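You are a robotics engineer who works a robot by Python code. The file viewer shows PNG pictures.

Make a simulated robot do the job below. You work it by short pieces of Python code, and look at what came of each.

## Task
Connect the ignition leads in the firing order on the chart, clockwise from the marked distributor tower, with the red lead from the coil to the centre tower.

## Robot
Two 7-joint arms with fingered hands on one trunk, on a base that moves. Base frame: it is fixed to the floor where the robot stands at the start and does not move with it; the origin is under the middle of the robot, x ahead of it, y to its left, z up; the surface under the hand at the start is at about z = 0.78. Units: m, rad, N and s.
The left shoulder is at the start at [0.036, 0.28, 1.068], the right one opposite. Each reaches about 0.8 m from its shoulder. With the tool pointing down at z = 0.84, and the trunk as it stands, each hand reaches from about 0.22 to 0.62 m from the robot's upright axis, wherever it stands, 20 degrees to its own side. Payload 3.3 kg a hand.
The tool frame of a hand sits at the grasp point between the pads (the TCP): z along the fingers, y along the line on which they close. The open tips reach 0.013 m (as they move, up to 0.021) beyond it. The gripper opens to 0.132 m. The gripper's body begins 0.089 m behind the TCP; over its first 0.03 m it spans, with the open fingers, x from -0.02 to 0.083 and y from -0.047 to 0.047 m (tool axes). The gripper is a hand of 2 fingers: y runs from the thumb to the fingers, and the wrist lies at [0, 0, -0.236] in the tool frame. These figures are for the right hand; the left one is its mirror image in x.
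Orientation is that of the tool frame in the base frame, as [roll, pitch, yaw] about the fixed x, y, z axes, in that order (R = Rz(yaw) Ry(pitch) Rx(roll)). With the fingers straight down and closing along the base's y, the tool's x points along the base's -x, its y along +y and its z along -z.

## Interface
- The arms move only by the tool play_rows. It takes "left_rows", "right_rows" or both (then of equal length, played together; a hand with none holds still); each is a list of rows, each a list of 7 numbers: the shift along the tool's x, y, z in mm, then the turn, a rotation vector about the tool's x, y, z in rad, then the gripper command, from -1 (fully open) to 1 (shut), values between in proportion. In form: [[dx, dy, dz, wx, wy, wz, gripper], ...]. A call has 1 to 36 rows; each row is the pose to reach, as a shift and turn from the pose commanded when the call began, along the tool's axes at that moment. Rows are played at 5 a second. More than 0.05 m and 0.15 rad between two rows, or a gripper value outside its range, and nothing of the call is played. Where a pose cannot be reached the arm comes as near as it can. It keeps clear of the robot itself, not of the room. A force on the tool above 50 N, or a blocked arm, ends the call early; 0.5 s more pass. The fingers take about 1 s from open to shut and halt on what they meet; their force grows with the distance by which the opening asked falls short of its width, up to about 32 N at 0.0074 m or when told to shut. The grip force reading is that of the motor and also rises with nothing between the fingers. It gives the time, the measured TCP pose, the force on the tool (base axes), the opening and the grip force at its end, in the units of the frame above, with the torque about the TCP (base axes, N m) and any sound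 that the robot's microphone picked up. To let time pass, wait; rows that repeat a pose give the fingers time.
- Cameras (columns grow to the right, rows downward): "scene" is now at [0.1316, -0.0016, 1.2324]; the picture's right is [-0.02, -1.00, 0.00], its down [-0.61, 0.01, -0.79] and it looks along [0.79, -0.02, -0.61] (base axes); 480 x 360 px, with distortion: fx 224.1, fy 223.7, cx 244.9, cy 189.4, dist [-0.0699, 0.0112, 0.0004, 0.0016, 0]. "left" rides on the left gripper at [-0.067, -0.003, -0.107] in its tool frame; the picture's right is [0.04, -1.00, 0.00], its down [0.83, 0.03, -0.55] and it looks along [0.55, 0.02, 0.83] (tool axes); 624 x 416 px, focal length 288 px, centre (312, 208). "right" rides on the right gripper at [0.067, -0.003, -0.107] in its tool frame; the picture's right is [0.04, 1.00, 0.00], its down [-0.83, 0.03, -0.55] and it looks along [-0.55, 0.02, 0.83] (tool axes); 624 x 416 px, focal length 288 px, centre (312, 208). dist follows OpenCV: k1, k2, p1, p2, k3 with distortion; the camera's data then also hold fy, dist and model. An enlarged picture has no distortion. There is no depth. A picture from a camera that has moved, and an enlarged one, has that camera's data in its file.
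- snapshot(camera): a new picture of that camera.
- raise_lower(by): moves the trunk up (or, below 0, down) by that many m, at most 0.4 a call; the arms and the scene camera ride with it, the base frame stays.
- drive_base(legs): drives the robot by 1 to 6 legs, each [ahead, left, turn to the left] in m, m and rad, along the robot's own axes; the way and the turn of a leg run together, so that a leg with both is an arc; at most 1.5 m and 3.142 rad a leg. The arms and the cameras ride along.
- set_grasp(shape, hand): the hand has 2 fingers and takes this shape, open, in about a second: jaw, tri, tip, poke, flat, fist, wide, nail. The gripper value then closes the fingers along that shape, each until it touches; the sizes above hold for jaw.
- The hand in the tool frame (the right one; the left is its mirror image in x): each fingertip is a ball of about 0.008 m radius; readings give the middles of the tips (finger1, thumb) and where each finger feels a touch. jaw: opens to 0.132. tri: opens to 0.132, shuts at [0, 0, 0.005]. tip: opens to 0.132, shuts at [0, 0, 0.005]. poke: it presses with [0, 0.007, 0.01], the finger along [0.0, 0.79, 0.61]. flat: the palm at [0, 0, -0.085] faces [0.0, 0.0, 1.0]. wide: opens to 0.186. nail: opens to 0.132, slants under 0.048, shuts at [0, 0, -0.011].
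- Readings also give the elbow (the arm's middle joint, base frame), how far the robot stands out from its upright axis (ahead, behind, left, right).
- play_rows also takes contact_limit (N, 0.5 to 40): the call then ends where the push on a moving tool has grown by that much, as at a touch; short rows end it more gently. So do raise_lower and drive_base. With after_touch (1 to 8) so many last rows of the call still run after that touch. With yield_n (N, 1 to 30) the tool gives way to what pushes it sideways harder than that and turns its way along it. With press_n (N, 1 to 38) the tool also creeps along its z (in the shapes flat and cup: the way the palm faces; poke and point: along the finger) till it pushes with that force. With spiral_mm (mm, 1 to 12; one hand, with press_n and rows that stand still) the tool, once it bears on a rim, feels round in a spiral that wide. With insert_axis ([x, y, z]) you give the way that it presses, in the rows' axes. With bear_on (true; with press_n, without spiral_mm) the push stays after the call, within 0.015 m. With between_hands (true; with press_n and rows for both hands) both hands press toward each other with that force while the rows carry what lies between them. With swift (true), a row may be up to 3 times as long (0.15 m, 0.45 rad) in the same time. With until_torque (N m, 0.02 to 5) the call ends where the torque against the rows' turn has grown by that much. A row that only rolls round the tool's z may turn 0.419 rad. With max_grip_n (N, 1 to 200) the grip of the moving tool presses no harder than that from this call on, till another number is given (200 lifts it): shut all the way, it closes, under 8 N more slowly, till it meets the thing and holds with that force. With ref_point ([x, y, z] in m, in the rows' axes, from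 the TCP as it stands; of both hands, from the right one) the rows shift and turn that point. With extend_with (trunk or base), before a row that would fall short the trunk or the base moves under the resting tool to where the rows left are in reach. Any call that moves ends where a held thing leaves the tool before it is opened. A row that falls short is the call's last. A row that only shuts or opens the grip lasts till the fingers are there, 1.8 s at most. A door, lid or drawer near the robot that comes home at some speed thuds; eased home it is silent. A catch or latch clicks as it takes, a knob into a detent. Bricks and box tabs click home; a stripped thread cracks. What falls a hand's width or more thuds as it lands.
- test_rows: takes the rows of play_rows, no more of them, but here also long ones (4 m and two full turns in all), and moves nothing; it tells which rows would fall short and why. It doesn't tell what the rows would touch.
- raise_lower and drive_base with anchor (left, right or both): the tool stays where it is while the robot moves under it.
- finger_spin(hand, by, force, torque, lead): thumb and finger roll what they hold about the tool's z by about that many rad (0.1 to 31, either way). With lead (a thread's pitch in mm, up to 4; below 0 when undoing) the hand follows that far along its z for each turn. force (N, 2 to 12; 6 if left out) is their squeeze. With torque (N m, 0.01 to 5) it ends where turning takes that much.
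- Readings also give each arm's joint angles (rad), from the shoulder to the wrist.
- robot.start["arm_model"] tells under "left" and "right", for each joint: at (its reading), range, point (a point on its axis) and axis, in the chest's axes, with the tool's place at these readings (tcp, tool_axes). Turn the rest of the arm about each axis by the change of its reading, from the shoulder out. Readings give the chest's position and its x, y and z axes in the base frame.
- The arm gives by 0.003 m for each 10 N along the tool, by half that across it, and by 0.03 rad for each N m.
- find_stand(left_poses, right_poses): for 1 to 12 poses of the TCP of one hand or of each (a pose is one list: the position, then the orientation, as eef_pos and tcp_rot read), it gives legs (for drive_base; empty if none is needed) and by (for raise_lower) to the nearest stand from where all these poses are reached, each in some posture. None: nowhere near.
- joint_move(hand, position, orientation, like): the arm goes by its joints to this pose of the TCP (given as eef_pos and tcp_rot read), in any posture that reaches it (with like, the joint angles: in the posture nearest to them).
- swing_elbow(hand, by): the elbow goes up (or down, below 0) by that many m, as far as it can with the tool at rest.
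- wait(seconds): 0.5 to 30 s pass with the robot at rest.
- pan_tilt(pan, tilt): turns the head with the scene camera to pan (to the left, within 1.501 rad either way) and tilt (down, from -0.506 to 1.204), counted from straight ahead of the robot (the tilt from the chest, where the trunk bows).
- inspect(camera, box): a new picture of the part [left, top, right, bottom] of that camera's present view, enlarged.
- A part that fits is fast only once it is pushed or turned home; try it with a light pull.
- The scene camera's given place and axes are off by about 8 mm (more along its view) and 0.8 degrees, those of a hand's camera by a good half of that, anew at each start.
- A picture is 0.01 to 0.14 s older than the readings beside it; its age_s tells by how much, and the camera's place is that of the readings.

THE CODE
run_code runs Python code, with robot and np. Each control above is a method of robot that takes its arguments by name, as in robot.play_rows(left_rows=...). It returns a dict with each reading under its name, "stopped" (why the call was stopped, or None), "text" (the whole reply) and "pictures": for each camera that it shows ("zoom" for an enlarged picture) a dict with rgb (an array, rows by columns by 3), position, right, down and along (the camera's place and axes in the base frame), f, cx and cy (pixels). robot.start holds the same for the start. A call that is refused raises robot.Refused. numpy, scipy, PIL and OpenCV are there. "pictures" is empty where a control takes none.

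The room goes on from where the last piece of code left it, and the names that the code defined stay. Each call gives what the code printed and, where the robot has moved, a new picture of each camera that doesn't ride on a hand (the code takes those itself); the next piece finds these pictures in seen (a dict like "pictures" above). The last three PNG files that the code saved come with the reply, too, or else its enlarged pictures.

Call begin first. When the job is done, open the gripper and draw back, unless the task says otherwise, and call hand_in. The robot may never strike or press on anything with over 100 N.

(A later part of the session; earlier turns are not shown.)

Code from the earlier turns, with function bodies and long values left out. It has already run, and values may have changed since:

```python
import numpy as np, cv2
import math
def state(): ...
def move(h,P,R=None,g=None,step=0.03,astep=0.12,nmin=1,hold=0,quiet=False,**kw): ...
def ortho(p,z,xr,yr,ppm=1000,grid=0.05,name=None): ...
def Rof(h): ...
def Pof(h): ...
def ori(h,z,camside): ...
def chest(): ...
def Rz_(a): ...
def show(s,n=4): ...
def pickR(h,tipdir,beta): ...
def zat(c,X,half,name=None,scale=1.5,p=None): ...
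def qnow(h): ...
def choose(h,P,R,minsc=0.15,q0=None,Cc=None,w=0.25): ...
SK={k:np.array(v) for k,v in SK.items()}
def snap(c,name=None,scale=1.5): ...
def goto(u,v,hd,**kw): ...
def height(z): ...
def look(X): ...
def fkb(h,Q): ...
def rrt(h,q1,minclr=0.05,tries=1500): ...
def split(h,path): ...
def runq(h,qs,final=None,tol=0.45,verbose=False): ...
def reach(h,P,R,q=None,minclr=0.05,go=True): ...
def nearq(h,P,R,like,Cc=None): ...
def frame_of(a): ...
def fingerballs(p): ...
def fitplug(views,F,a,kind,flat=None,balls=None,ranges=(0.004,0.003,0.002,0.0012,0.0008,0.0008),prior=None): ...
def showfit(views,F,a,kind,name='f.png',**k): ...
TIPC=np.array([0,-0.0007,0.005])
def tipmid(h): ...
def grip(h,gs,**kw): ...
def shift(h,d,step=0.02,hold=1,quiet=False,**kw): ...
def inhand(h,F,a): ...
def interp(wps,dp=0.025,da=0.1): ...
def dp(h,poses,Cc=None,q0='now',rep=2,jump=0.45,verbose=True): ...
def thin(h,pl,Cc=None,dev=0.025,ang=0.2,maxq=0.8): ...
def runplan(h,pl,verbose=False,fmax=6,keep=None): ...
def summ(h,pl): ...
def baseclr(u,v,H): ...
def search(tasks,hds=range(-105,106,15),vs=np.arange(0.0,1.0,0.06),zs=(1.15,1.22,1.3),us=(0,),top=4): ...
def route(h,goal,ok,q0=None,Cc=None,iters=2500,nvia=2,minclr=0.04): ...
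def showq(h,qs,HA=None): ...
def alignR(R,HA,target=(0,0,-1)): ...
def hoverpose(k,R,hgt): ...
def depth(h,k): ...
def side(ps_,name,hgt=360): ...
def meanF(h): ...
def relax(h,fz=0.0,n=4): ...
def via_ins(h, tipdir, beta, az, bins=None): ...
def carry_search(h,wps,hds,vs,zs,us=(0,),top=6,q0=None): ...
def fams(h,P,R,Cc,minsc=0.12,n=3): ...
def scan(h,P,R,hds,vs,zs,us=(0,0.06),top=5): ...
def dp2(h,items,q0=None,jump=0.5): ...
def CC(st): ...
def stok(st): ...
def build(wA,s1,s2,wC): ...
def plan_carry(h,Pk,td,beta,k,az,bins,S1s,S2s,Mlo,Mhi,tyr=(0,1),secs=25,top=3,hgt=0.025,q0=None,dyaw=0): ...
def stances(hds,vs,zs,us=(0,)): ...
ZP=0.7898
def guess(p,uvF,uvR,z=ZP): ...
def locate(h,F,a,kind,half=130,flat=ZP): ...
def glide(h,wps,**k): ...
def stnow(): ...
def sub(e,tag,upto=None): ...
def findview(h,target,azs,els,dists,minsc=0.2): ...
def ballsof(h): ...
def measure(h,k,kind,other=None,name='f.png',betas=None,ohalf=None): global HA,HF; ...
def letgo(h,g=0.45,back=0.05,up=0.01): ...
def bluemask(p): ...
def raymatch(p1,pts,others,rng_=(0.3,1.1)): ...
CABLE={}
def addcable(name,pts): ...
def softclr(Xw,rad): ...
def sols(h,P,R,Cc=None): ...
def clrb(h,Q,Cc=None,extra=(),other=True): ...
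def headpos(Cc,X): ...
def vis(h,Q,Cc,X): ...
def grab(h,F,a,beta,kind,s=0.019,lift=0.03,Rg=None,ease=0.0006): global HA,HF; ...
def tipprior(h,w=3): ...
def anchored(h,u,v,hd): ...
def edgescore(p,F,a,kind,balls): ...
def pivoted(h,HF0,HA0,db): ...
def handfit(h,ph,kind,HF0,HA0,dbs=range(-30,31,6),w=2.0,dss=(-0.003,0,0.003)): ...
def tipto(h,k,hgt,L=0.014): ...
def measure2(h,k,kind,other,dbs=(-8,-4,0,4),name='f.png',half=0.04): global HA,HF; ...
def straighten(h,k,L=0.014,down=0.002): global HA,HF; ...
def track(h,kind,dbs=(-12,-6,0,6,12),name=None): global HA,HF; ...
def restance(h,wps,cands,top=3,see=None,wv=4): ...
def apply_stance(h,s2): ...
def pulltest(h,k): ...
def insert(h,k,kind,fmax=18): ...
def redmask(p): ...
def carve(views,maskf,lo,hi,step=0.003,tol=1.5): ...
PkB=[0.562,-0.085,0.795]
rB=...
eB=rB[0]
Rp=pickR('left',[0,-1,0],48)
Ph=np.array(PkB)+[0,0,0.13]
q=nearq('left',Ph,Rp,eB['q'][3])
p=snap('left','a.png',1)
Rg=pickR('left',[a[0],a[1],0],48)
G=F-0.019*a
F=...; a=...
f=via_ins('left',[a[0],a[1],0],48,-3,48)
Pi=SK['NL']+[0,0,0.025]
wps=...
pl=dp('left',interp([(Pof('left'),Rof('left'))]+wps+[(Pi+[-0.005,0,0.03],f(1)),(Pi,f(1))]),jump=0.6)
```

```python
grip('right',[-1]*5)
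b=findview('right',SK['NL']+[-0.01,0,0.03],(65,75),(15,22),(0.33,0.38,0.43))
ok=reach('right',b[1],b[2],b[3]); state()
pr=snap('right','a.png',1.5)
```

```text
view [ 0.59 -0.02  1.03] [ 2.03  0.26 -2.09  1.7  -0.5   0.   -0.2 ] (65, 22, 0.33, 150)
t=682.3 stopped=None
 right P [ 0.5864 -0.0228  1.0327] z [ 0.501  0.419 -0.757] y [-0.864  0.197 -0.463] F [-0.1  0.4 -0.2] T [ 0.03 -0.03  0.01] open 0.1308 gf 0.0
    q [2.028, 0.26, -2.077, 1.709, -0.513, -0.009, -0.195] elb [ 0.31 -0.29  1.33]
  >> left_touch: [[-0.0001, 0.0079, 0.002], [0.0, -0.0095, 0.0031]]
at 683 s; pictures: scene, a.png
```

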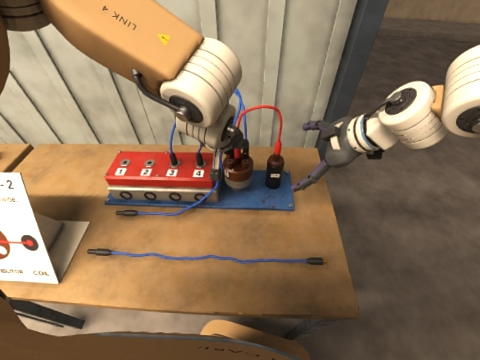

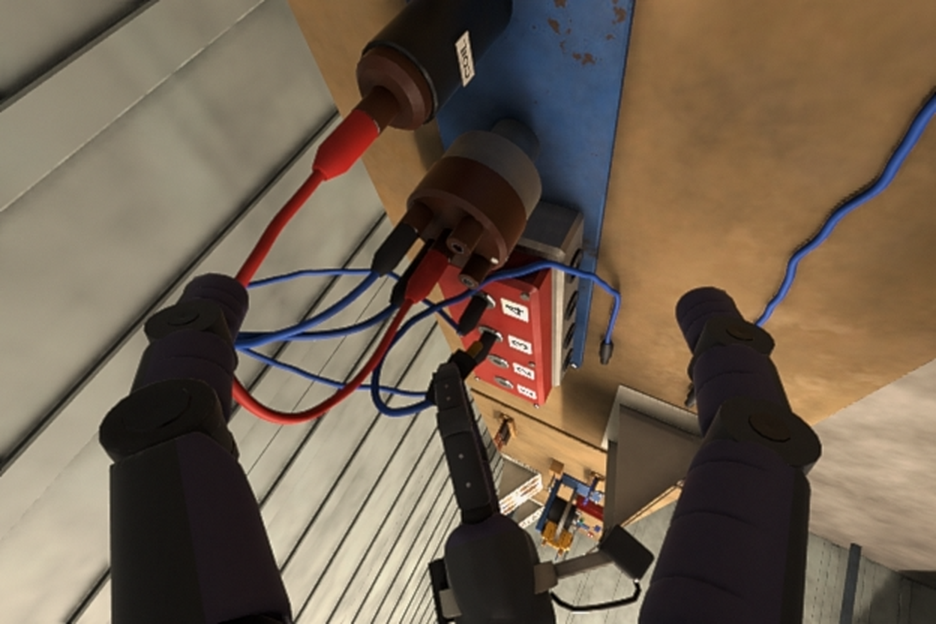

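```python
P,R=hoverpose('NL',Rof('left'),0.014+0.016)
pl=dp('left',interp([(Pof('left'),Rof('left')),(P+[-0.008,0,0.02],R),(P,R),(P-[0,0,0.03],R)]),jump=0.6); summ('left',pl)
ok=glide('left',[(P+[-0.012,0,0.025],R)])
r=move('left',P,R,step=0.005,hold=2,contact_limit=3,quiet=True); print(r['stopped'])
F,a,vs=measure2('left','NL','pin','right',dbs=(-12,-8,-4,0),half=0.05)
```

```text
cost 0.19 minsc 0.24 endsc 0.29 q0 [ 2.19  0.09 -2.29  1.93 -1.04 -0.33  1.96] qend [ 1.89  0.08 -2.27  1.8  -1.18 -0.69  1.96] segs 1
cost 0.09 minsc 0.15 endsc 0.15 q0 [ 2.19  0.09 -2.29  1.93 -1.04 -0.33  1.96] qend [ 2.18 -0.05 -2.42  1.94 -1.04 -0.49  2.12] segs 1
t=683.9 stopped=None
 left P [0.6614 0.1478 1.0084] z [ 0.78  -0.03  -0.625] y [-0.05  -0.999 -0.013] F [ 0.  -0.1 -0.1] T [-0.02  0.07  0.  ] open 0.0216 gf 33.0
    q [2.128, 0.01, -2.334, 1.939, -1.133, -0.529, 2.089] elb [0.45 0.28 1.36]
  >> left_touch: [[0.0005, 0.0083, 0.0012], [-0.0005, -0.0101, 0.0032]]
None
[(0.98, 35.1), (0.98, 35.2), (0.98, 35.3), (0.98, 35.0)]
hand: tip [-1.9 -0.2 15.4] [-0.06   0.003 -0.998]
hole right (array([-1.3, -0.7,  0. ]), 0.72)
other: tip [-1.  -0.6 15.7] [-0.041 -0.007 -0.999] 0.95
both: tip [-0.8 -0.2 15.3] [-0.038  0.002 -0.999] [0.2, 0.2]
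in hand: F [-16.   -1.   17.2] axis [-0.805  0.013  0.593] beta 36.4 tips at s=-21.7 off [-1.6  0.2 -2.1]
at 686 s; pictures: scene, f.png
```

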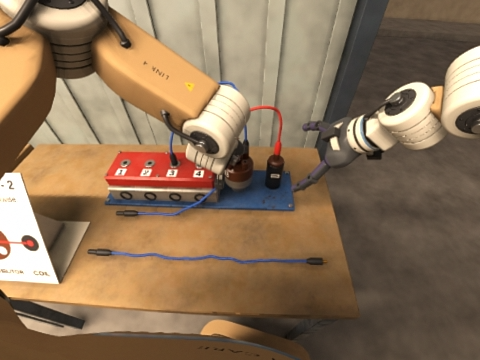

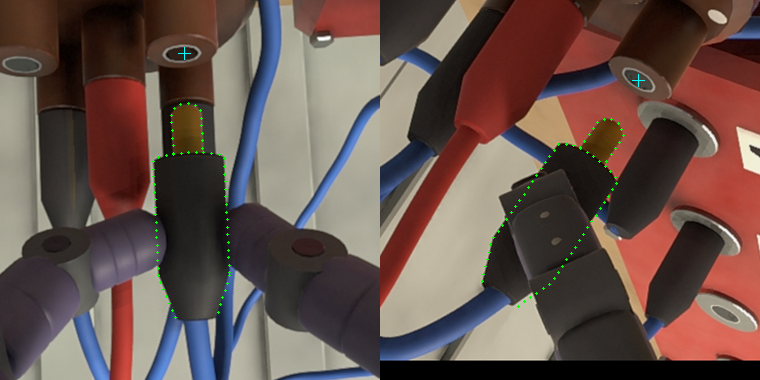

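```python
r=shift('left',[0.0008,-0.0005,-0.011],step=0.003,contact_limit=3,quiet=True); print(r['stopped'],r.get('left_touch'))
r=shift('left',[0,0,-0.008],step=0.001,contact_limit=4,quiet=True); print(r['stopped'],tipto('left','NL',0)*1000,r.get('left_touch'))
if tipto('left','NL',0)[2]>0.002:
    straighten('left','NL',down=0.001)
    ok=insert('left','NL','pin'); print(ok)
ph=zat('left',SK['NL']+[0,0,0.015],130); ps=zat('right',SK['NL']+[0,0,0.015],60); side([ph,ps],'a.png',300)
```

```text
None [[0.0004, 0.0084, 0.0022], [-0.0004, -0.01, 0.0038]]
None [1.31053638 0.61299657 3.73389303] [[-0.0004, 0.008, 0.002], [0.0004, -0.0098, 0.0035]]
straighten [-1.2  0.1 -1. ] False [1.4 1.4 1.8]
axis now [ 0.     0.002 -1.   ] [-0.3 -0.7  9.2]
first [ 0.8 -0.7  5.5] True [ 1.2  0.9 -0.3] [[0.0005, 0.009, 0.0024], [0.0001, -0.0105, 0.0033]]
t=695.7 stopped=None
 left P [0.6731 0.1468 0.9523] z [ 0.783 -0.027 -0.621] y [-0.048 -0.999 -0.018] F [-1.4  1.9 11.2] T [ 0.02 -0.01  0.02] open 0.0215 gf 31.9
    q [1.847, 0.089, -2.236, 1.784, -1.208, -0.731, 1.944] elb [0.48 0.3  1.28]
  >> left_touch: [[0.0001, 0.0089, 0.0019], [-0.0005, -0.0095, 0.0025]]
  >> left joints allow a turn about the tool's z of: [5.061, -1.222]
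  >> heard: snap
second [ 0.4 -0.9 -0.8]
True
at 696 s; pictures: scene, a.png
```

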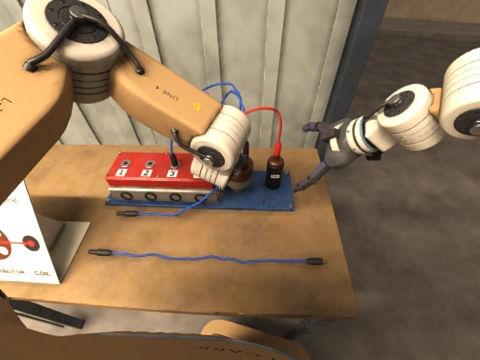

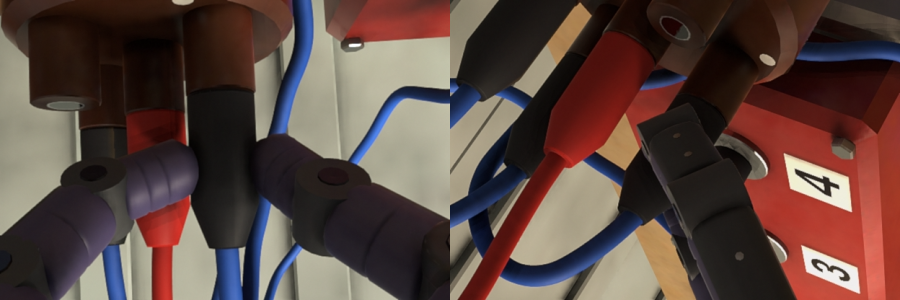

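```python
pulltest('left','NL'); r=letgo('left',0.58,0.055,0.012)
pz=zat('left',SK['NL']+[0,0,0.0],90)
r=shift('left',[-0.03,0.06,0.05],quiet=True); print(qnow('left'))
ps=zat('scene',[0.63,0.3,0.86],100); side([pz,ps],'a.png',380)
```

```text
pull [-0.4  0.3 -1.4] [ 0.  -0.7 -0.4] [0.6 1.3 0.4]
t=713.2 stopped=None
 left P [0.6179 0.152  0.9659] z [ 0.781 -0.027 -0.625] y [-0.048 -0.999 -0.016] F [ 0.3  0.1 -0.2] T [0.03 0.01 0.03] open 0.0285 gf 0.0
    q [1.986, -0.08, -2.309, 2.037, -1.335, -0.639, 2.374] elb [0.45 0.25 1.32]
  >> left joints allow a turn about the tool's z of: [2.094, -0.524]
[ 2.25  -0.065 -2.395  2.41  -1.281 -0.611  2.606]
at 715 s; pictures: scene, a.png
```

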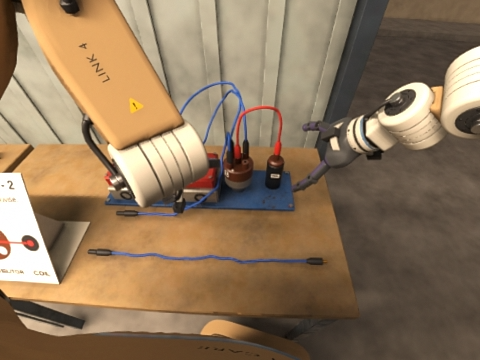

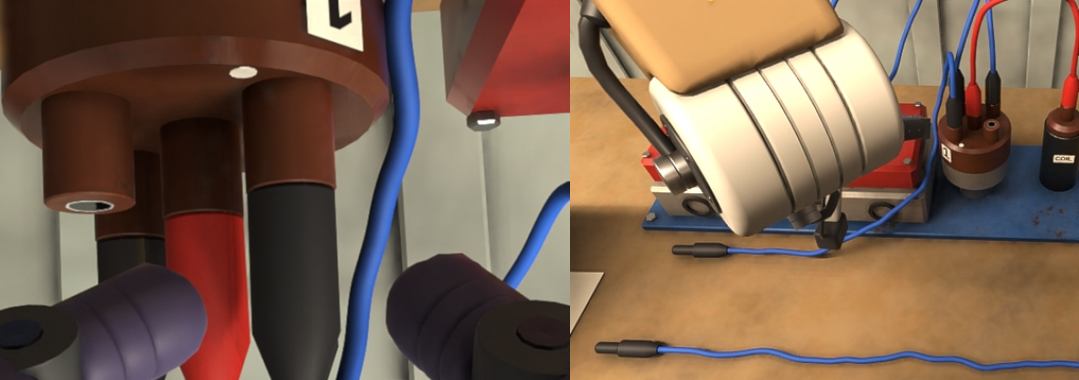

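```python
addcable('B',[[0.677,0.149,0.93],[0.68,0.15,0.99],[0.715,0.16,1.02],[0.74,0.175,0.98],[0.70,0.185,0.91],[0.64,0.19,0.85],[0.59,0.27,0.80]])
qpark=np.array([2.2,1.1,-1.6,2.0,-0.9,0.4,1.5]); print(fkb('left',qpark)[4].round(2))
r=shift('right',[-0.1,-0.08,0.04],quiet=True)
qs=split('left',rrt('left',qpark,0.06)); ok=runq('left',qs)
height(1.25); goto(0.11,0.40,12); look([0.6,0.42,0.8]); state()
ps=zat('scene',[0.585,0.46,0.79],50)
_=ortho(ps,ZP,(0.5,0.66),(0.3,0.6),ppm=3000,grid=0.02,name='o1.png'); print(Pof('left'),Pof('right'))
```

```text
[[0.43 0.19 0.01]]
t=719.6 stopped=None
 left P [0.5775 0.1804 1.2229] z [ 0.261 -0.766 -0.587] y [-0.151 -0.633  0.759] F [0.2 0.7 0.3] T [ 0.   -0.01 -0.04] open 0.0283 gf 0.1
    q [2.224, 1.103, -1.632, 2.014, -0.887, 0.398, 1.513] elb [0.38 0.57 1.32]
chest 1.2498 None
base [ 0.107  0.408 11.773] stopped None
[0.49334809 0.68819512 1.2449    ] [0.53503656 0.39438245 1.0937    ]
at 726 s; pictures: scene, o1.png
```

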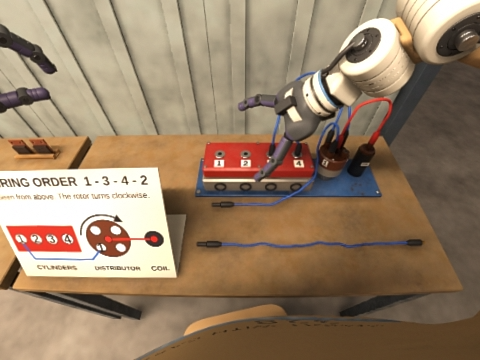

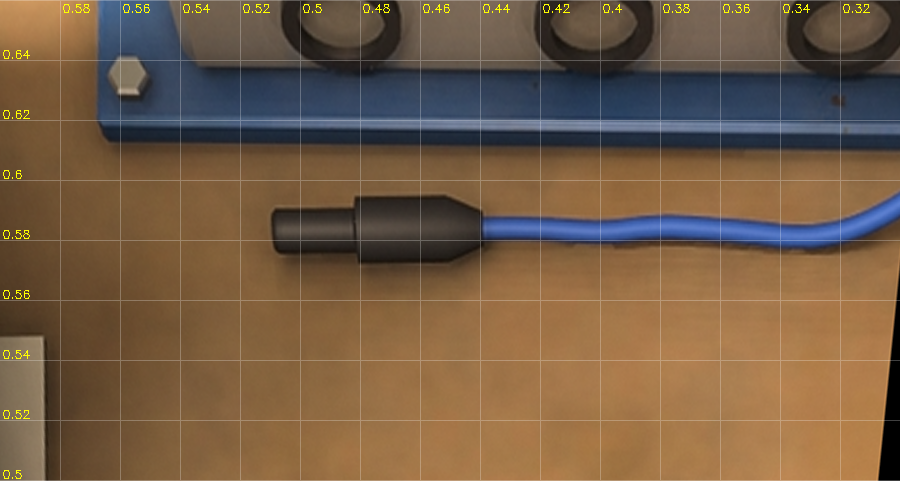

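```python
F,a,_=fitplug([ps],[0.584,0.482,ZP],[0,1,0],'nose',flat=ZP); print(F,a)
Rv=ori('right',[0.12,0,-1],[-1,0,0]); Pt=np.array([F[0]+0.021,F[1]-0.012,0.80])
grip('right',[0.8]*5)
q=choose('right',Pt+[-0.005,0,0.06],Rv); print(q, fams('right',Pt,Rv,chest(),0.02))
```

```text
[0.58332514 0.48150595 0.78980163] [-1.22885212e-02  9.99924464e-01  2.40763674e-04]
(array([ 1.07920867, -0.28511065, -0.4290885 ,  0.49236256, -1.02045   ,
       -1.37348027,  0.12      ]), np.float64(0.06188005060849716)) []
at 729 s; pictures: scene
```

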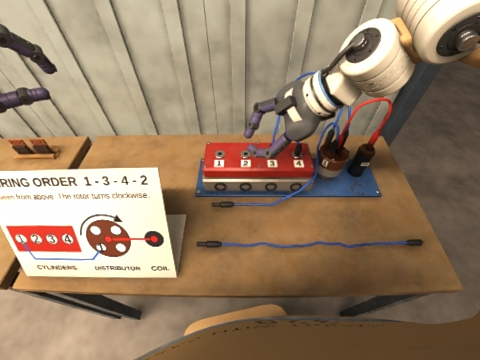

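```python
Rv=ori('right',[0.17,0,-1],[-1,0,0]); Rk=pickR('right',[0,1,0],45)
print(search([('right',Pt,Rv),('right',Pt+[-0.06,0,0],Rv),('right',Pt+[0,0,0.1],Rv),('right',[0.535,0.46,0.795],Rk)],hds=(0,15,30,45),vs=np.arange(0.3,0.7,0.05),zs=(1.1,1.15,1.22),us=(0,0.04),top=6))
```

```text
([(0.21, 1.63, 0, 0.18, 0.65, 1.15), (0.21, 1.61, 15, 0.119, 0.5, 1.22), (0.21, 1.6, 0, 0.14, 0.65, 1.15), (0.21, 1.6, 0, 0.14, 0.6, 1.15), (0.21, 1.59, 15, 0.159, 0.5, 1.22), (0.21, 1.59, 0, 0.18, 0.65, 1.22)], 121)
at 729 s; pictures: none, as the robot has not moved
```

```python
goto(0.125,0.50,15); height(1.22); look([0.6,0.45,0.8])
Ph=Pt+[-0.012,0,0.07]
ok=reach('right',Ph+[-0.02,0,0.06],Rv) and glide('right',[(Ph,Rv)])
if ok:
    F,a,p1=locate('right',F,a,'nose',170); Pt=np.array([F[0]+0.0205,F[1]-0.013,0.7905])
    r=move('right',Pt-Rv@TIPC+[-0.002,0,0.025],Rv,step=0.008,contact_limit=3,quiet=True)
    r=move('right',Pt-Rv@TIPC+[0,0,0.002],Rv,step=0.002,contact_limit=2.5); print(tipmid('right'))
    side([snap('right'),zat('scene',F,40)],'a.png',340)
```

```text
base [ 0.124  0.503 14.924] stopped None
chest 1.2179 None
t=736.3 stopped=None
 right P [0.5717 0.4689 0.9302] z [ 0.168 -0.006 -0.986] y [-0.003  1.    -0.006] F [-0.1 -0.3  1. ] T [-0.03  0.    0.04] open 0.0134 gf 0.0
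    q [1.957, 0.171, -2.072, 1.714, -1.131, 0.133, 1.777] elb [0.5  0.28 1.31]
cost 0.14 minsc 0.18 endsc 0.18 q0 [ 2.    0.15 -2.14  1.72 -1.06  0.17  1.8 ] qend [ 1.94  0.04 -2.39  1.6  -0.8   0.16  1.8 ] segs 1
t=737.3 stopped=None
 right P [0.5919 0.4695 0.8695] z [ 0.166 -0.001 -0.986] y [-0.001  1.    -0.002] F [-0.4 -0.2 -0.4] T [ 0.03  0.01 -0.01] open 0.0134 gf 0.1
    q [1.895, 0.072, -2.328, 1.59, -0.866, 0.129, 1.768] elb [0.5  0.31 1.29]
plug [0.5835 0.4807 0.7898] [-0.016  1.     0.001] 0.93
t=743.1 stopped=None
 right P [0.6019 0.4671 0.7974] z [ 0.166  0.001 -0.986] y [-0.001  1.     0.001] F [ 0.4 -0.1  0.7] T [ 0.02  0.02 -0.02] open 0.0134 gf 0.0
    q [1.592, 0.119, -2.168, 1.361, -0.979, -0.047, 1.541] elb [0.51 0.3  1.21]
  >> right joints allow a turn about the tool's z of: [1.745, -4.712]
[0.60272019 0.4667572  0.79267491]
at 743 s; pictures: scene, a.png
```

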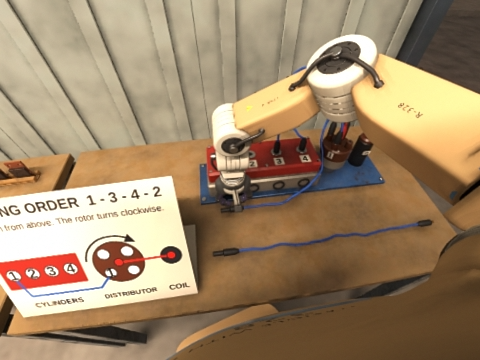

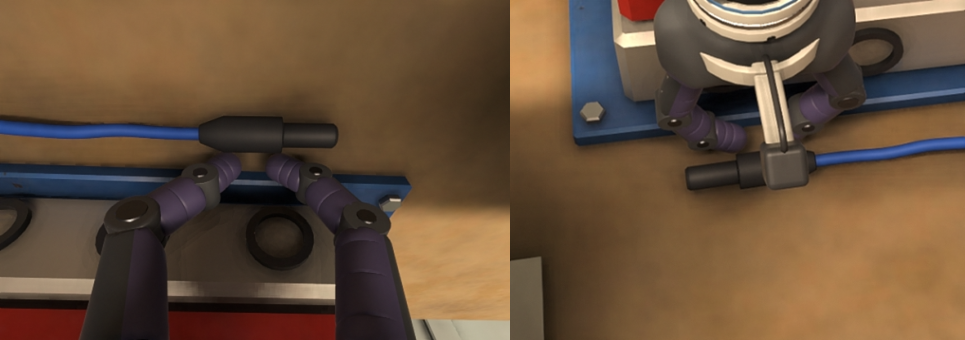

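```python
shift('right',[0,0,-0.0012],quiet=True,contact_limit=2)
r=shift('right',[-0.05,0,0],step=0.004,contact_limit=4,quiet=True); print(r['stopped'])
shift('right',[0.004,0,0],quiet=True); shift('right',[0,0,0.08],quiet=True)
grip('right',[0.45]*3)
Rk=pickR('right',[0,1,0],45); Ph=np.array([0.535,0.46,0.91])
show(sols('right',Ph-[0,0,0.115],Rk),3)
ok=reach('right',Ph,Rk); state(); p=snap('right','a.png',1)
```

```text
None
    [ 0.67  0.8  -1.03  1.67 -0.82 -0.05  2.28] elb [0.41 0.09 1.05] mg 0.65 clr 0.060 self 0.126
    [ 1.14  0.86 -1.8   1.72 -0.37  0.07  2.52] elb [0.46 0.09 1.12] mg 0.48 clr 0.060 self 0.131
    [ 1.51 -0.2   2.46  1.55  1.41 -0.38 -2.84] elb [0.49 0.35 1.17] mg 0.06 clr 0.060 self 0.026
t=752.8 stopped=None
 right P [0.5359 0.4603 0.9102] z [ 0.001  0.708 -0.707] y [ 1.    -0.002 -0.001] F [-0.1  1.  -0.3] T [ 0.01  0.01 -0.03] open 0.0373 gf 0.2
    q [1.037, 0.958, -1.19, 1.986, -0.887, -0.003, 2.69] elb [0.44 0.07 1.12]
at 753 s; pictures: scene, a.png
```

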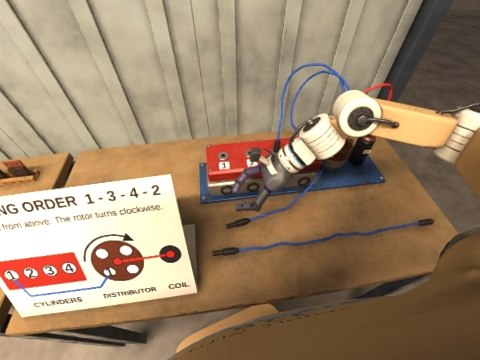

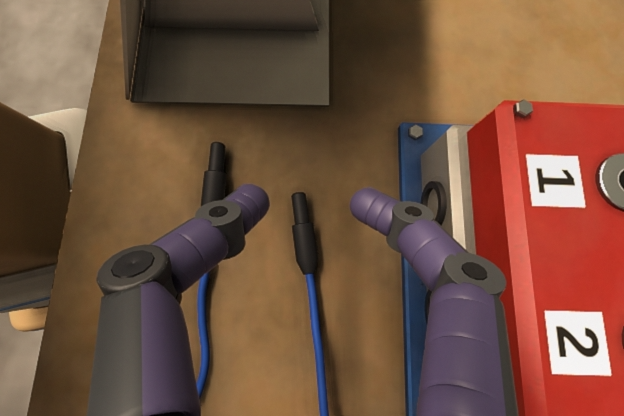

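```python
F,a=guess(p,(302,225),(308,273)); F,a,p1=locate('right',F,a,'nose',100)
Rg=pickR('right',[a[0],a[1],0],45); G=F-0.019*a
if glide('right',[(G-Rg@TIPC+[0,0,0.09],Rg),(G-Rg@TIPC+[0,0,0.035],Rg)]):
    F,a,p2=locate('right',F,a,'nose'); print(edgescore(p2,F,a,'nose',[]))
    if grab('right',F,a,45,'nose',ease=0.0004):
        for az in (0,15,30,45):
            f=via_ins('right',[a[0],a[1],0],45,az,45); Pi=SK['c1']+[0,0,0.024]
            wps=[([0.535,0.45,0.90],f(0.05,0.05)),([0.57,0.44,0.97],f(0.4,0.4)),([0.64,0.46,0.99],f(0.8,0.8)),(Pi+[0,0,0.06],f(1)),(Pi,f(1))]
            print(az); summ('right',dp('right',interp([(Pof('right'),Rof('right'))]+wps),jump=0.6))
```

```text
plug [0.5295 0.4703 0.7898] [-0.16   0.987  0.001] 0.87
cost 0.28 minsc 0.23 endsc 0.23 q0 [ 1.01  0.95 -1.15  1.98 -0.91 -0.    2.68] qend [ 0.63  0.71 -0.69  1.6  -1.24 -0.02  2.12] segs 1
t=755.0 stopped=None
 right P [0.5358 0.4487 0.8282] z [-0.11   0.698 -0.708] y [0.988 0.156 0.   ] F [0.  0.3 0.1] T [-0.01 -0.03  0.01] open 0.0373 gf 0.1
    q [0.635, 0.723, -0.721, 1.607, -1.204, -0.016, 2.129] elb [0.41 0.1  1.04]
plug [0.529  0.4697 0.7898] [-0.159  0.987  0.001] 0.9
0.7735967636108398
touch at [0.5337 0.4503 0.7894] aim [0.532  0.4509 0.7898] True [[-0.0048, 0.0257, 0.0145], [-0.0049, -0.0295, 0.0142]]
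grip 0.0194 31.9 [[-0.0001, 0.0083, 0.0025], [-0.0002, -0.0098, 0.0026]]
t=764.4 stopped=None
 right P [0.534  0.4473 0.8236] z [-0.117  0.696 -0.709] y [ 0.986  0.165 -0.002] F [-0.4  0.3  0.3] T [-0.   -0.02  0.01] open 0.0194 gf 32.2
    q [0.632, 0.717, -0.724, 1.59, -1.203, -0.012, 2.108] elb [0.42 0.1  1.04]
  >> right_touch: [[0.0002, 0.0086, 0.0028], [0.0, -0.0102, 0.0031]]
  >> right joints allow a turn about the tool's z of: [0.873, -5.411]
0.94
in hand: F [13.1 -0.9 17.1] axis [0.762 0.002 0.648] beta 40.4 tips at s=-19.5 off [ 1.4 -0.1 -1.7]
0
cost 0.99 minsc 0.23 endsc 0.23 q0 [ 0.67  0.73 -0.77  1.58 -1.18  0.01  2.12] qend [ 1.87 -0.02 -2.33  1.57 -1.03 -0.47  1.88] segs 5
15
cost 1.09 minsc 0.23 endsc 0.23 q0 [ 0.67  0.73 -0.77  1.58 -1.18  0.01  2.12] qend [ 1.89  0.19 -2.34  1.73 -0.77 -0.59  1.48] segs 4
30
cost 1.23 minsc 0.27 endsc 0.30 q0 [ 0.67  0.73 -0.77  1.58 -1.18  0.01  2.12] qend [ 1.83  0.44 -2.26  1.78 -0.51 -0.57  0.92] segs 4
45
cost 1.29 minsc 0.25 endsc 0.27 q0 [ 0.67  0.73 -0.77  1.58 -1.18  0.01  2.12] qend [ 1.82  0.57 -2.3   1.73 -0.28 -0.34  0.52] segs 5
at 765 s; pictures: scene, f.png
```

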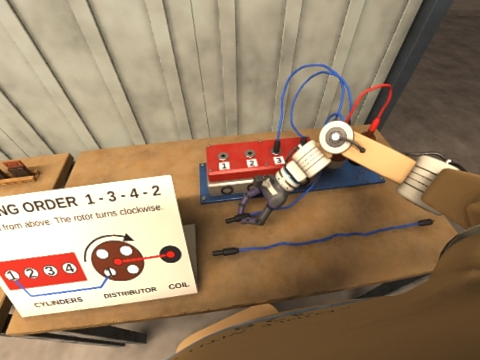

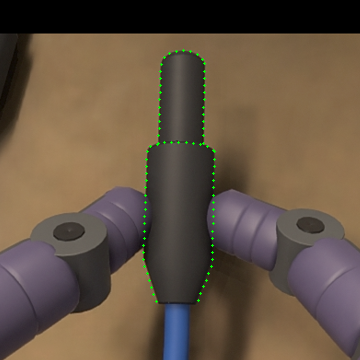

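```python
CABLE['B']=CABLE['B'][:8]
f=via_ins('right',[a[0],a[1],0],45,20,43); Pi=SK['c1']+[0,0,0.024]
wps=[([0.535,0.45,0.90],f(0.05,0.05)),([0.57,0.44,0.98],f(0.4,0.4)),([0.63,0.46,1.01],f(0.8,0.8)),(Pi+[-0.005,0,0.075],f(1))]
ok=glide('right',wps,verbose=True,fmax=3.5)
track('right','nose',dbs=(-12,-6,0,6,12))
ps=zat('scene',[0.69,0.3,0.95],85); side([ps,snap('right')],'a.png',400)
```

```text
cost 1.11 minsc 0.28 endsc 0.32 q0 [ 0.67  0.73 -0.77  1.58 -1.18  0.01  2.12] qend [ 2.05  0.31 -2.24  1.88 -0.82 -0.54  1.4 ] segs 4
0 [0.538 0.449 0.909] dq 0.07 F [ 0.5 -0.3  0.3] 0.0194
1 [0.554 0.445 0.944] dq 0.08 F [ 0.3  0.3 -1. ] 0.0194
2 [0.619 0.457 1.005] dq 0.08 F [-0.5  0.2 -0.6] 0.0194
3 [0.696 0.481 0.995] dq 0.01 F [ 0.2  0.7 -1.2] 0.0194
t=771.2 stopped=None
 right P [0.6963 0.4812 0.9948] z [ 0.687  0.248 -0.683] y [-0.341  0.94  -0.001] F [ 0.2  0.7 -1.2] T [ 0.06  0.03 -0.03] open 0.0194 gf 31.9
    q [2.049, 0.311, -2.241, 1.887, -0.831, -0.548, 1.407] elb [0.5  0.24 1.33]
  >> right_touch: [[0.001, 0.0083, 0.0031], [0.0001, -0.0096, 0.0021]]
[(0.95, 44.1), (0.95, 43.9), (0.95, 43.9), (0.95, 43.8), (0.84, 37.7)]
in hand: F [12.5 -0.2 18.4] axis [0.718 0.032 0.695] beta 44.1 tips at s=-20.1 off [ 1.6 -0.2 -1.7]
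axis [ 0.01  0.03 -1.  ]
at 775 s; pictures: scene, a.png
```

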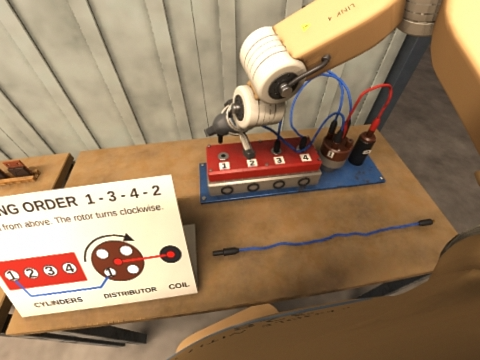

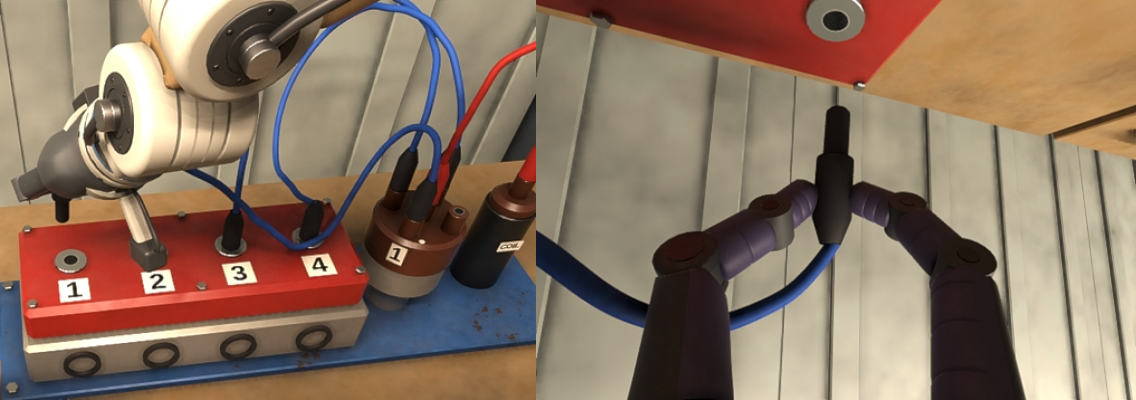

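```python
Rn=Rz_(math.radians(35))@Rof('right'); P,R=hoverpose('c1',Rn,0.027+0.014)
summ('right',dp('right',interp([(Pof('right'),Rof('right')),(P+[0,0,0.03],R),(P,R),(P-[0,0,0.042],R)]),jump=0.6))
ok=glide('right',[(P+[0,0,0.03],R),(P,R)])
F,a,vs=measure2('right','c1','nose','scene',dbs=(-8,-4,0,4),half=0.055)
ps=zat('scene',[0.69,0.36,0.93],65,'a.png',1.3)
```

```text
cost 0.39 minsc 0.23 endsc 0.26 q0 [ 2.04  0.31 -2.23  1.88 -0.84 -0.55  1.4 ] qend [ 1.79  0.63 -2.31  1.7  -0.18 -0.2   0.28] segs 2
cost 0.34 minsc 0.23 endsc 0.23 q0 [ 2.04  0.31 -2.23  1.88 -0.84 -0.55  1.4 ] qend [ 1.93  0.64 -2.33  1.76 -0.24 -0.17  0.36] segs 2
t=781.2 stopped=None
 right P [0.699  0.4791 0.9591] z [ 0.431  0.577 -0.694] y [-0.819  0.573 -0.032] F [ 0.4  1.  -0.3] T [ 0.01 -0.05 -0.01] open 0.0194 gf 31.9
    q [1.883, 0.667, -2.262, 1.766, -0.286, -0.183, 0.323] elb [0.49 0.14 1.27]
  >> right_touch: [[0.0001, 0.0089, 0.0033], [0.0001, -0.01, 0.0029]]
[(0.93, 52.4), (0.92, 52.5), (0.8, 36.6), (0.79, 36.7)]
hand: tip [ 4.6  6.6 14.5] [ 0.086  0.122 -0.989]
hole scene (array([-0.1,  0.6,  0. ]), 0.83)
other: tip [ 4.1  7.5 14. ] [ 0.095  0.175 -0.98 ] 1.0
both: tip [ 4.9  7.5 13.7] [ 0.121  0.172 -0.978] [0.4, 0.4]
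in hand: F [11.6  0.2 20.6] axis [0.559 0.03  0.828] beta 56.0 tips at s=-21.4 off [ 0.1 -0.7 -0.1]
at 786 s; pictures: scene, f.png, a.png
```

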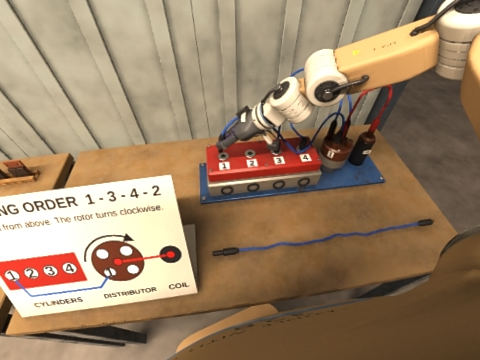

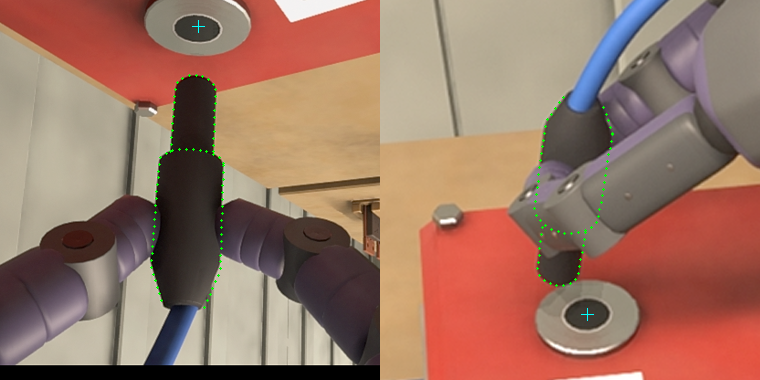

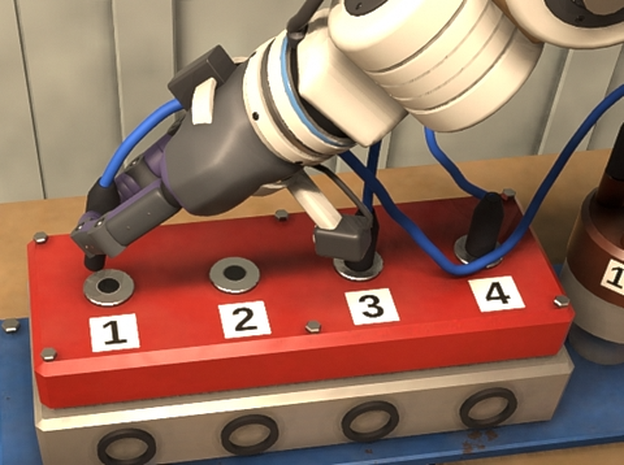

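```python
P,R=hoverpose('c1',Rof('right'),0.027+0.011)
ok=glide('right',[(P,R)])
F,a,vs=measure2('right','c1','nose','scene',dbs=(-4,0,4,8),half=0.05)
```

```text
cost 0.19 minsc 0.17 endsc 0.34 q0 [ 1.93  0.64 -2.34  1.76 -0.23 -0.17  0.36] qend [ 1.95  0.51 -2.23  1.61 -0.54  0.02  0.44] segs 1
t=790.7 stopped=None
 right P [0.7004 0.4795 0.9575] z [ 0.342  0.448 -0.826] y [-0.82   0.572 -0.029] F [-0.1 -0.9 -1.2] T [ 0.11 -0.02 -0.06] open 0.0194 gf 32.1
    q [1.92, 0.529, -2.176, 1.613, -0.578, 0.002, 0.424] elb [0.5  0.18 1.29]
  >> right_touch: [[0.0004, 0.0079, 0.0036], [-0.0001, -0.01, 0.0029]]
[(0.91, 56.4), (0.89, 55.6), (0.89, 55.3), (0.78, 52.8)]
hand: tip [ 1.  -0.  11.7] [ 0.011  0.008 -1.   ]
hole scene (array([-0.2,  0.5,  0. ]), 0.78)
other: tip [ 0.9  1.7 11.6] [ 0.011  0.018 -1.   ] 1.0
both: tip [ 2.2  1.7 10.2] [ 0.02   0.017 -1.   ] [0.1, 0.1]
in hand: F [10.1 -0.1 22. ] axis [0.542 0.023 0.84 ] beta 57.2 tips at s=-21.8 off [ 1.4 -0.5 -0.9]
at 791 s; pictures: scene, f.png
```

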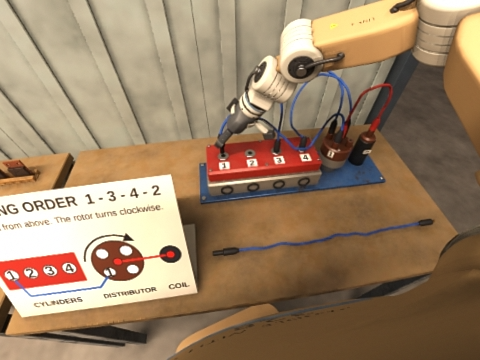

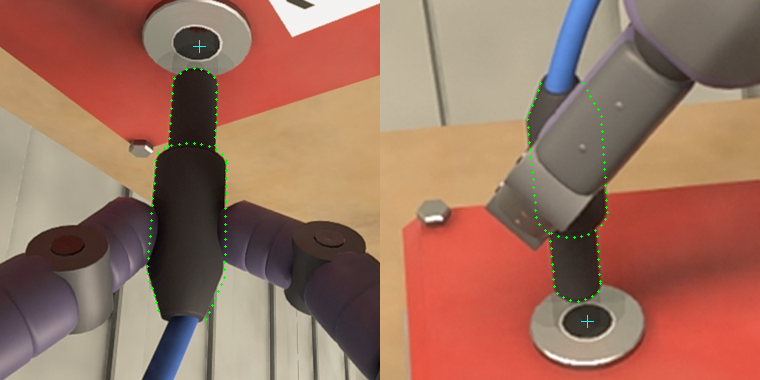

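```python
shift('right',[-0.0014,-0.0017,-0.004],step=0.002,quiet=True)
ok=insert('right','c1','nose'); print(ok)
ph=zat('right',SK['c1']+[0,0,0.015],130); ps=zat('scene',SK['c1']+[0,-0.03,0.025],45); side([ph,ps],'a.png',300)
```

```text
first [-0.1  0.1 14.1] True [-0.2 -1.4 -0.1] [[0.0001, 0.0076, 0.0035], [0.001, -0.0094, 0.0034]]
t=802.2 stopped=None
 right P [0.7003 0.479  0.9177] z [ 0.348  0.446 -0.825] y [-0.819  0.572 -0.036] F [-1.5 -1.   9.4] T [-0.02 -0.05  0.  ] open 0.0194 gf 31.6
    q [1.801, 0.534, -2.149, 1.578, -0.545, -0.066, 0.358] elb [0.51 0.18 1.25]
  >> right_touch: [[-0.0008, 0.0094, 0.0031], [-0.0001, -0.0095, 0.0026]]
  >> right joints allow a turn about the tool's z of: [2.967, -3.491]
  >> heard: snap
second [ 1.7  0.5 -2.3]
True
at 802 s; pictures: scene, a.png
```

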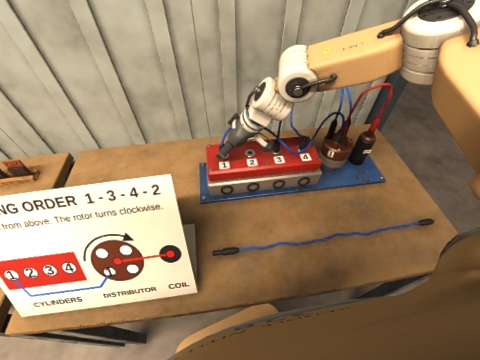

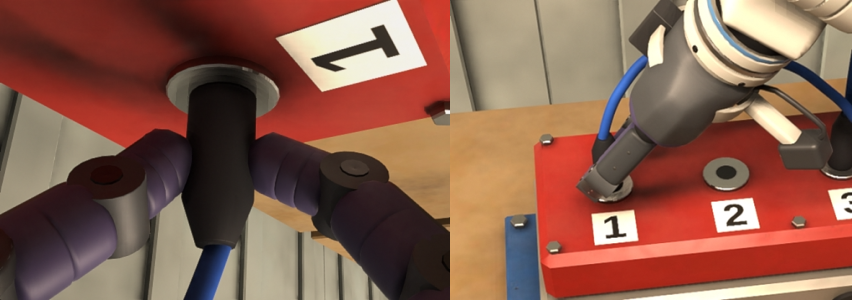

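```python
pulltest('right','c1'); r=letgo('right',0.45,0.045,0.005)
r=shift('right',[-0.08,-0.01,0.02],step=0.008,contact_limit=3); state()
ps=zat('scene',[0.69,0.38,0.93],65); side([ps,snap('right')],'a.png',400)
```

```text
pull [ 0.4  0.9 -0.9] [-0.1  0.1 -0.7] [-0.3 -0.2 -0.4]
t=819.2 stopped=None
 right P [0.6736 0.4409 0.9234] z [ 0.341  0.445 -0.828] y [-0.822  0.569 -0.033] F [ 0.2  0.8 -0.7] T [-0.06  0.05  0.  ] open 0.0343 gf 0.0
    q [1.845, 0.686, -2.159, 1.772, -0.569, -0.129, 0.339] elb [0.49 0.14 1.26]
  >> right joints allow a turn about the tool's z of: [2.793, -3.491]
t=823.0 stopped=None
 right P [0.5954 0.4312 0.9431] z [ 0.341  0.445 -0.828] y [-0.822  0.569 -0.033] F [-0.6 -0.9 -0.5] T [-0.02  0.03  0.05] open 0.0348 gf 0.0
    q [1.93, 0.794, -2.129, 2.157, -0.693, -0.323, 0.518] elb [0.48 0.11 1.28]
  >> right joints allow a turn about the tool's z of: [2.443, -3.491]
at 823 s; pictures: scene, a.png
```

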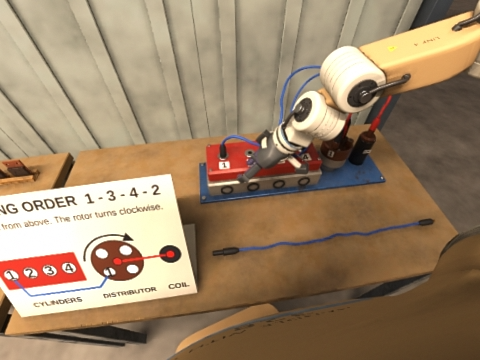

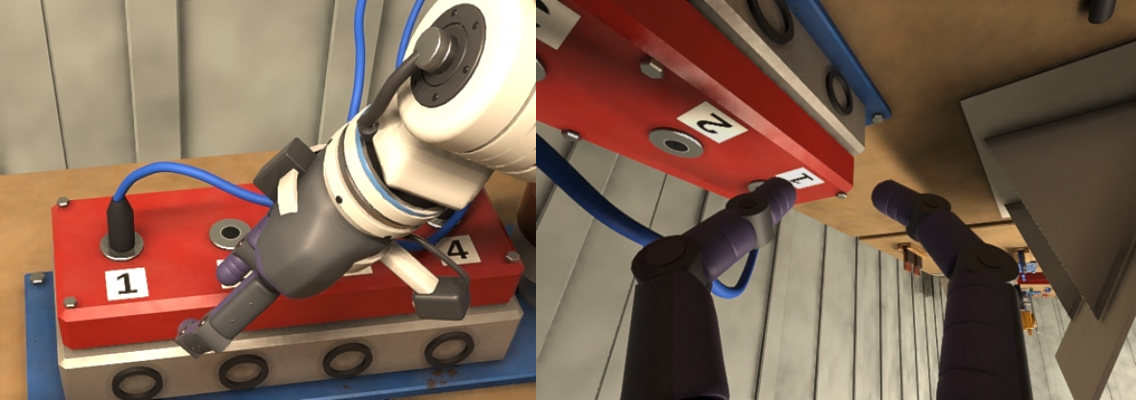

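```python
pr=snap('right'); r=shift('right',[-0.08,-0.05,0.06],quiet=True); state(); ps=zat('scene',[0.69,0.36,0.93],65); pr2=snap('right')
g=carve([ps,pr,pr2],bluemask,[0.64,0.34,0.9],[0.8,0.47,1.02],0.002,1.0)
for v0 in np.arange(0.34,0.47,0.02):
    m=(g[:,1]>=v0)&(g[:,1]<v0+0.02)
    if m.any(): print(g[m].mean(0).round(3),g[m].std(0).round(3))
addcable('B',[[0.677,0.149,0.93],[0.68,0.15,0.99],[0.70,0.18,1.0],[0.68,0.24,0.92],[0.68,0.32,0.93],[0.71,0.40,0.96],[0.705,0.46,0.975],[0.702,0.481,0.94],[0.702,0.481,0.9]])
PkA=[0.45,-0.087,0.795]
for az in (45,60):
    f=via_ins('right',[0,-1,0],50,az,38); Pi=SK['NR']+[0,0,0.025]
    wps=[(PkA,f(0)),([0.46,-0.07,0.92],f(0.1,0.5)),([0.52,0.0,0.98],f(0.45,1.0)),([0.61,0.07,1.01],f(0.85,1)),(Pi+[-0.015,-0.015,0.04],f(1)),(Pi,f(1))]
    print(az); o=carry_search('right',wps,(15,30,45,60,75,90),np.arange(0.1,0.55,0.05),(1.15,1.22,1.3),us=(0,0.05,0.1),top=4)
```

```text
[0.648 0.35  0.952] [0.006 0.005 0.005]
[0.646 0.369 0.963] [0.005 0.006 0.004]
[0.651 0.382 0.966] [0.004 0.002 0.002]
45
(0.61, 0.25, 0.37, 0.28, 30, 0.045, 0.45, 1.22, [1.2, 0.0, 2.2, 1.8, 0.2, -0.2, 0.6], [2.3, 1.0, 2.2, 1.4, 1.2, 0.1, 0.5])
(0.68, 0.22, 0.22, 0.26, 15, 0.109, 0.5, 1.15, [1.4, -0.2, 2.0, 2.0, 0.3, -0.3, 0.4], [2.4, 0.8, 2.3, 1.4, 1.2, 0.3, 0.6])
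(0.66, 0.21, 0.47, 0.29, 30, 0.045, 0.5, 1.22, [1.0, 0.1, 2.1, 1.7, 0.3, -0.2, 0.6], [2.7, 1.2, 2.2, 1.3, 1.0, 0.4, 0.4])
(0.68, 0.2, 0.2, 0.27, 30, 0.045, 0.4, 1.22, [1.3, -0.1, 2.4, 1.9, 0.0, -0.1, 0.6], [2.3, 0.9, 2.3, 1.6, 1.1, 0.1, 0.4])
80 stands
60
(0.93, 0.16, 0.3, 0.31, 30, 0.045, 0.4, 1.15, [1.5, -0.1, 2.3, 2.1, 0.1, -0.2, 0.4], [2.6, 0.9, 2.2, 1.4, 1.2, 0.5, 0.5])
(0.86, 0.13, 0.24, 0.13, 30, 0.045, 0.45, 1.22, [1.3, 0.1, 2.3, 1.8, 0.1, -0.2, 0.5], [2.7, 1.3, 2.4, 1.2, 0.7, 0.8, 0.2])
(0.9, 0.12, 0.17, 0.26, 30, 0.045, 0.35, 1.15, [1.6, -0.2, 2.4, 2.2, 0.0, -0.1, 0.5], [2.6, 0.8, 2.3, 1.6, 1.0, 0.4, 0.4])
(0.75, 0.07, 0.2, 0.07, 30, 0.045, 0.4, 1.22, [1.3, -0.1, 2.4, 1.9, 0.0, -0.1, 0.6], [2.5, 1.2, 2.5, 1.4, 0.8, 0.5, 0.3])
57 stands
at 826 s; pictures: scene, 996_zoom.png
```

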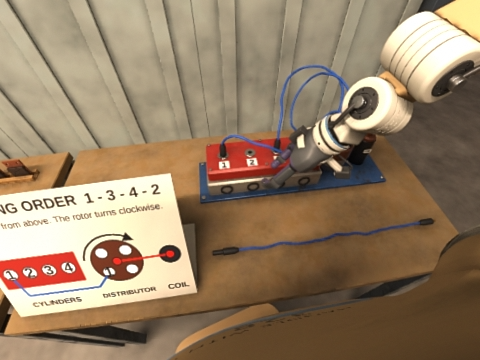

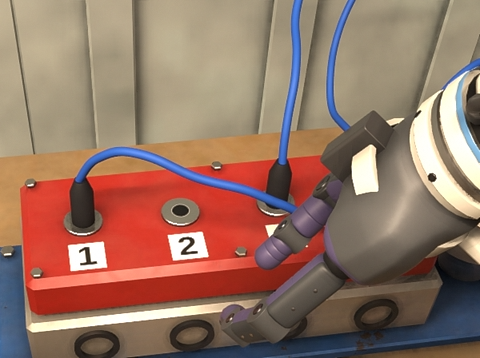

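```python
r=shift('right',[-0.05,-0.03,0.1],quiet=True)
goto(0.045,0.45,30); look([0.6,0.05,0.85])
Rp=pickR('right',[0,-1,0],50); Ph=np.array(PkA)+[0,0,0.13]
qh=nearq('right',Ph,Rp,[1.5,0.1,2.0,2.0,0.2,-0.2,0.5]); print(qh.round(2),qnow('right'),Pof('right'))
qs=split('right',rrt('right',qh,0.07)); showq('right',qs)
```

```text
base [ 0.047  0.446 29.592] stopped None
[ 1.45 -0.03  1.9   2.2   0.47 -0.25  0.2 ] [ 2.482  0.817 -2.546  2.515 -0.559 -0.276  0.714] [0.46295956 0.43801049 0.9999    ]
[ 2.48  0.9  -1.94  2.32 -0.52 -0.44  0.58] [0.51 0.57 1.29] z [ 0.41  0.9  -0.17]  [0.213, 0.128]
[ 2.49  0.99 -1.33  2.12 -0.49 -0.59  0.44] [0.44 0.47 1.62] z [0.35 0.73 0.59]  [0.342, 0.135]
[ 2.23  0.74 -0.52  2.14 -0.25 -0.51  0.38] [0.17 0.33 1.73] z [-0.36  0.4   0.84]  [0.329, 0.115]
[ 1.97  0.48  0.29  2.16 -0.01 -0.42  0.32] [ 0.18 -0.01  1.68] z [-0.44 -0.44  0.78]  [0.298, 0.093]
[ 1.71  0.22  1.09  2.18  0.23 -0.34  0.26] [ 0.42 -0.21  1.37] z [ 0.01 -0.98  0.18]  [0.271, 0.073]
[ 1.58  0.1   1.5   2.19  0.35 -0.3   0.23] [ 0.49 -0.18  1.15] z [ 0.12 -0.96 -0.26]  [0.216, 0.06]
[ 1.45 -0.03  1.9   2.2   0.47 -0.25  0.2 ] [ 0.45 -0.09  0.93] z [ 0.   -0.77 -0.64]  [0.135, 0.043]
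at 830 s; pictures: scene
```

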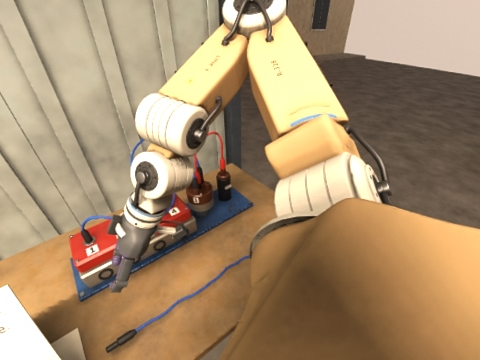

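```python
ok=runq('right',qs,(Ph,Rp)); state(); p=snap('right','a.png',1)
```

```text
t=841.6 stopped=None
 right P [ 0.4498 -0.0864  0.9261] z [-0.002 -0.768 -0.64 ] y [-1.    -0.001  0.005] F [-1.   0.3  0.2] T [ 0.02 -0.02  0.02] open 0.0348 gf 0.1
    q [1.414, -0.044, 1.878, 2.199, 0.504, -0.257, 0.213] elb [0.46 0.35 1.16]
at 842 s; pictures: scene, a.png
```

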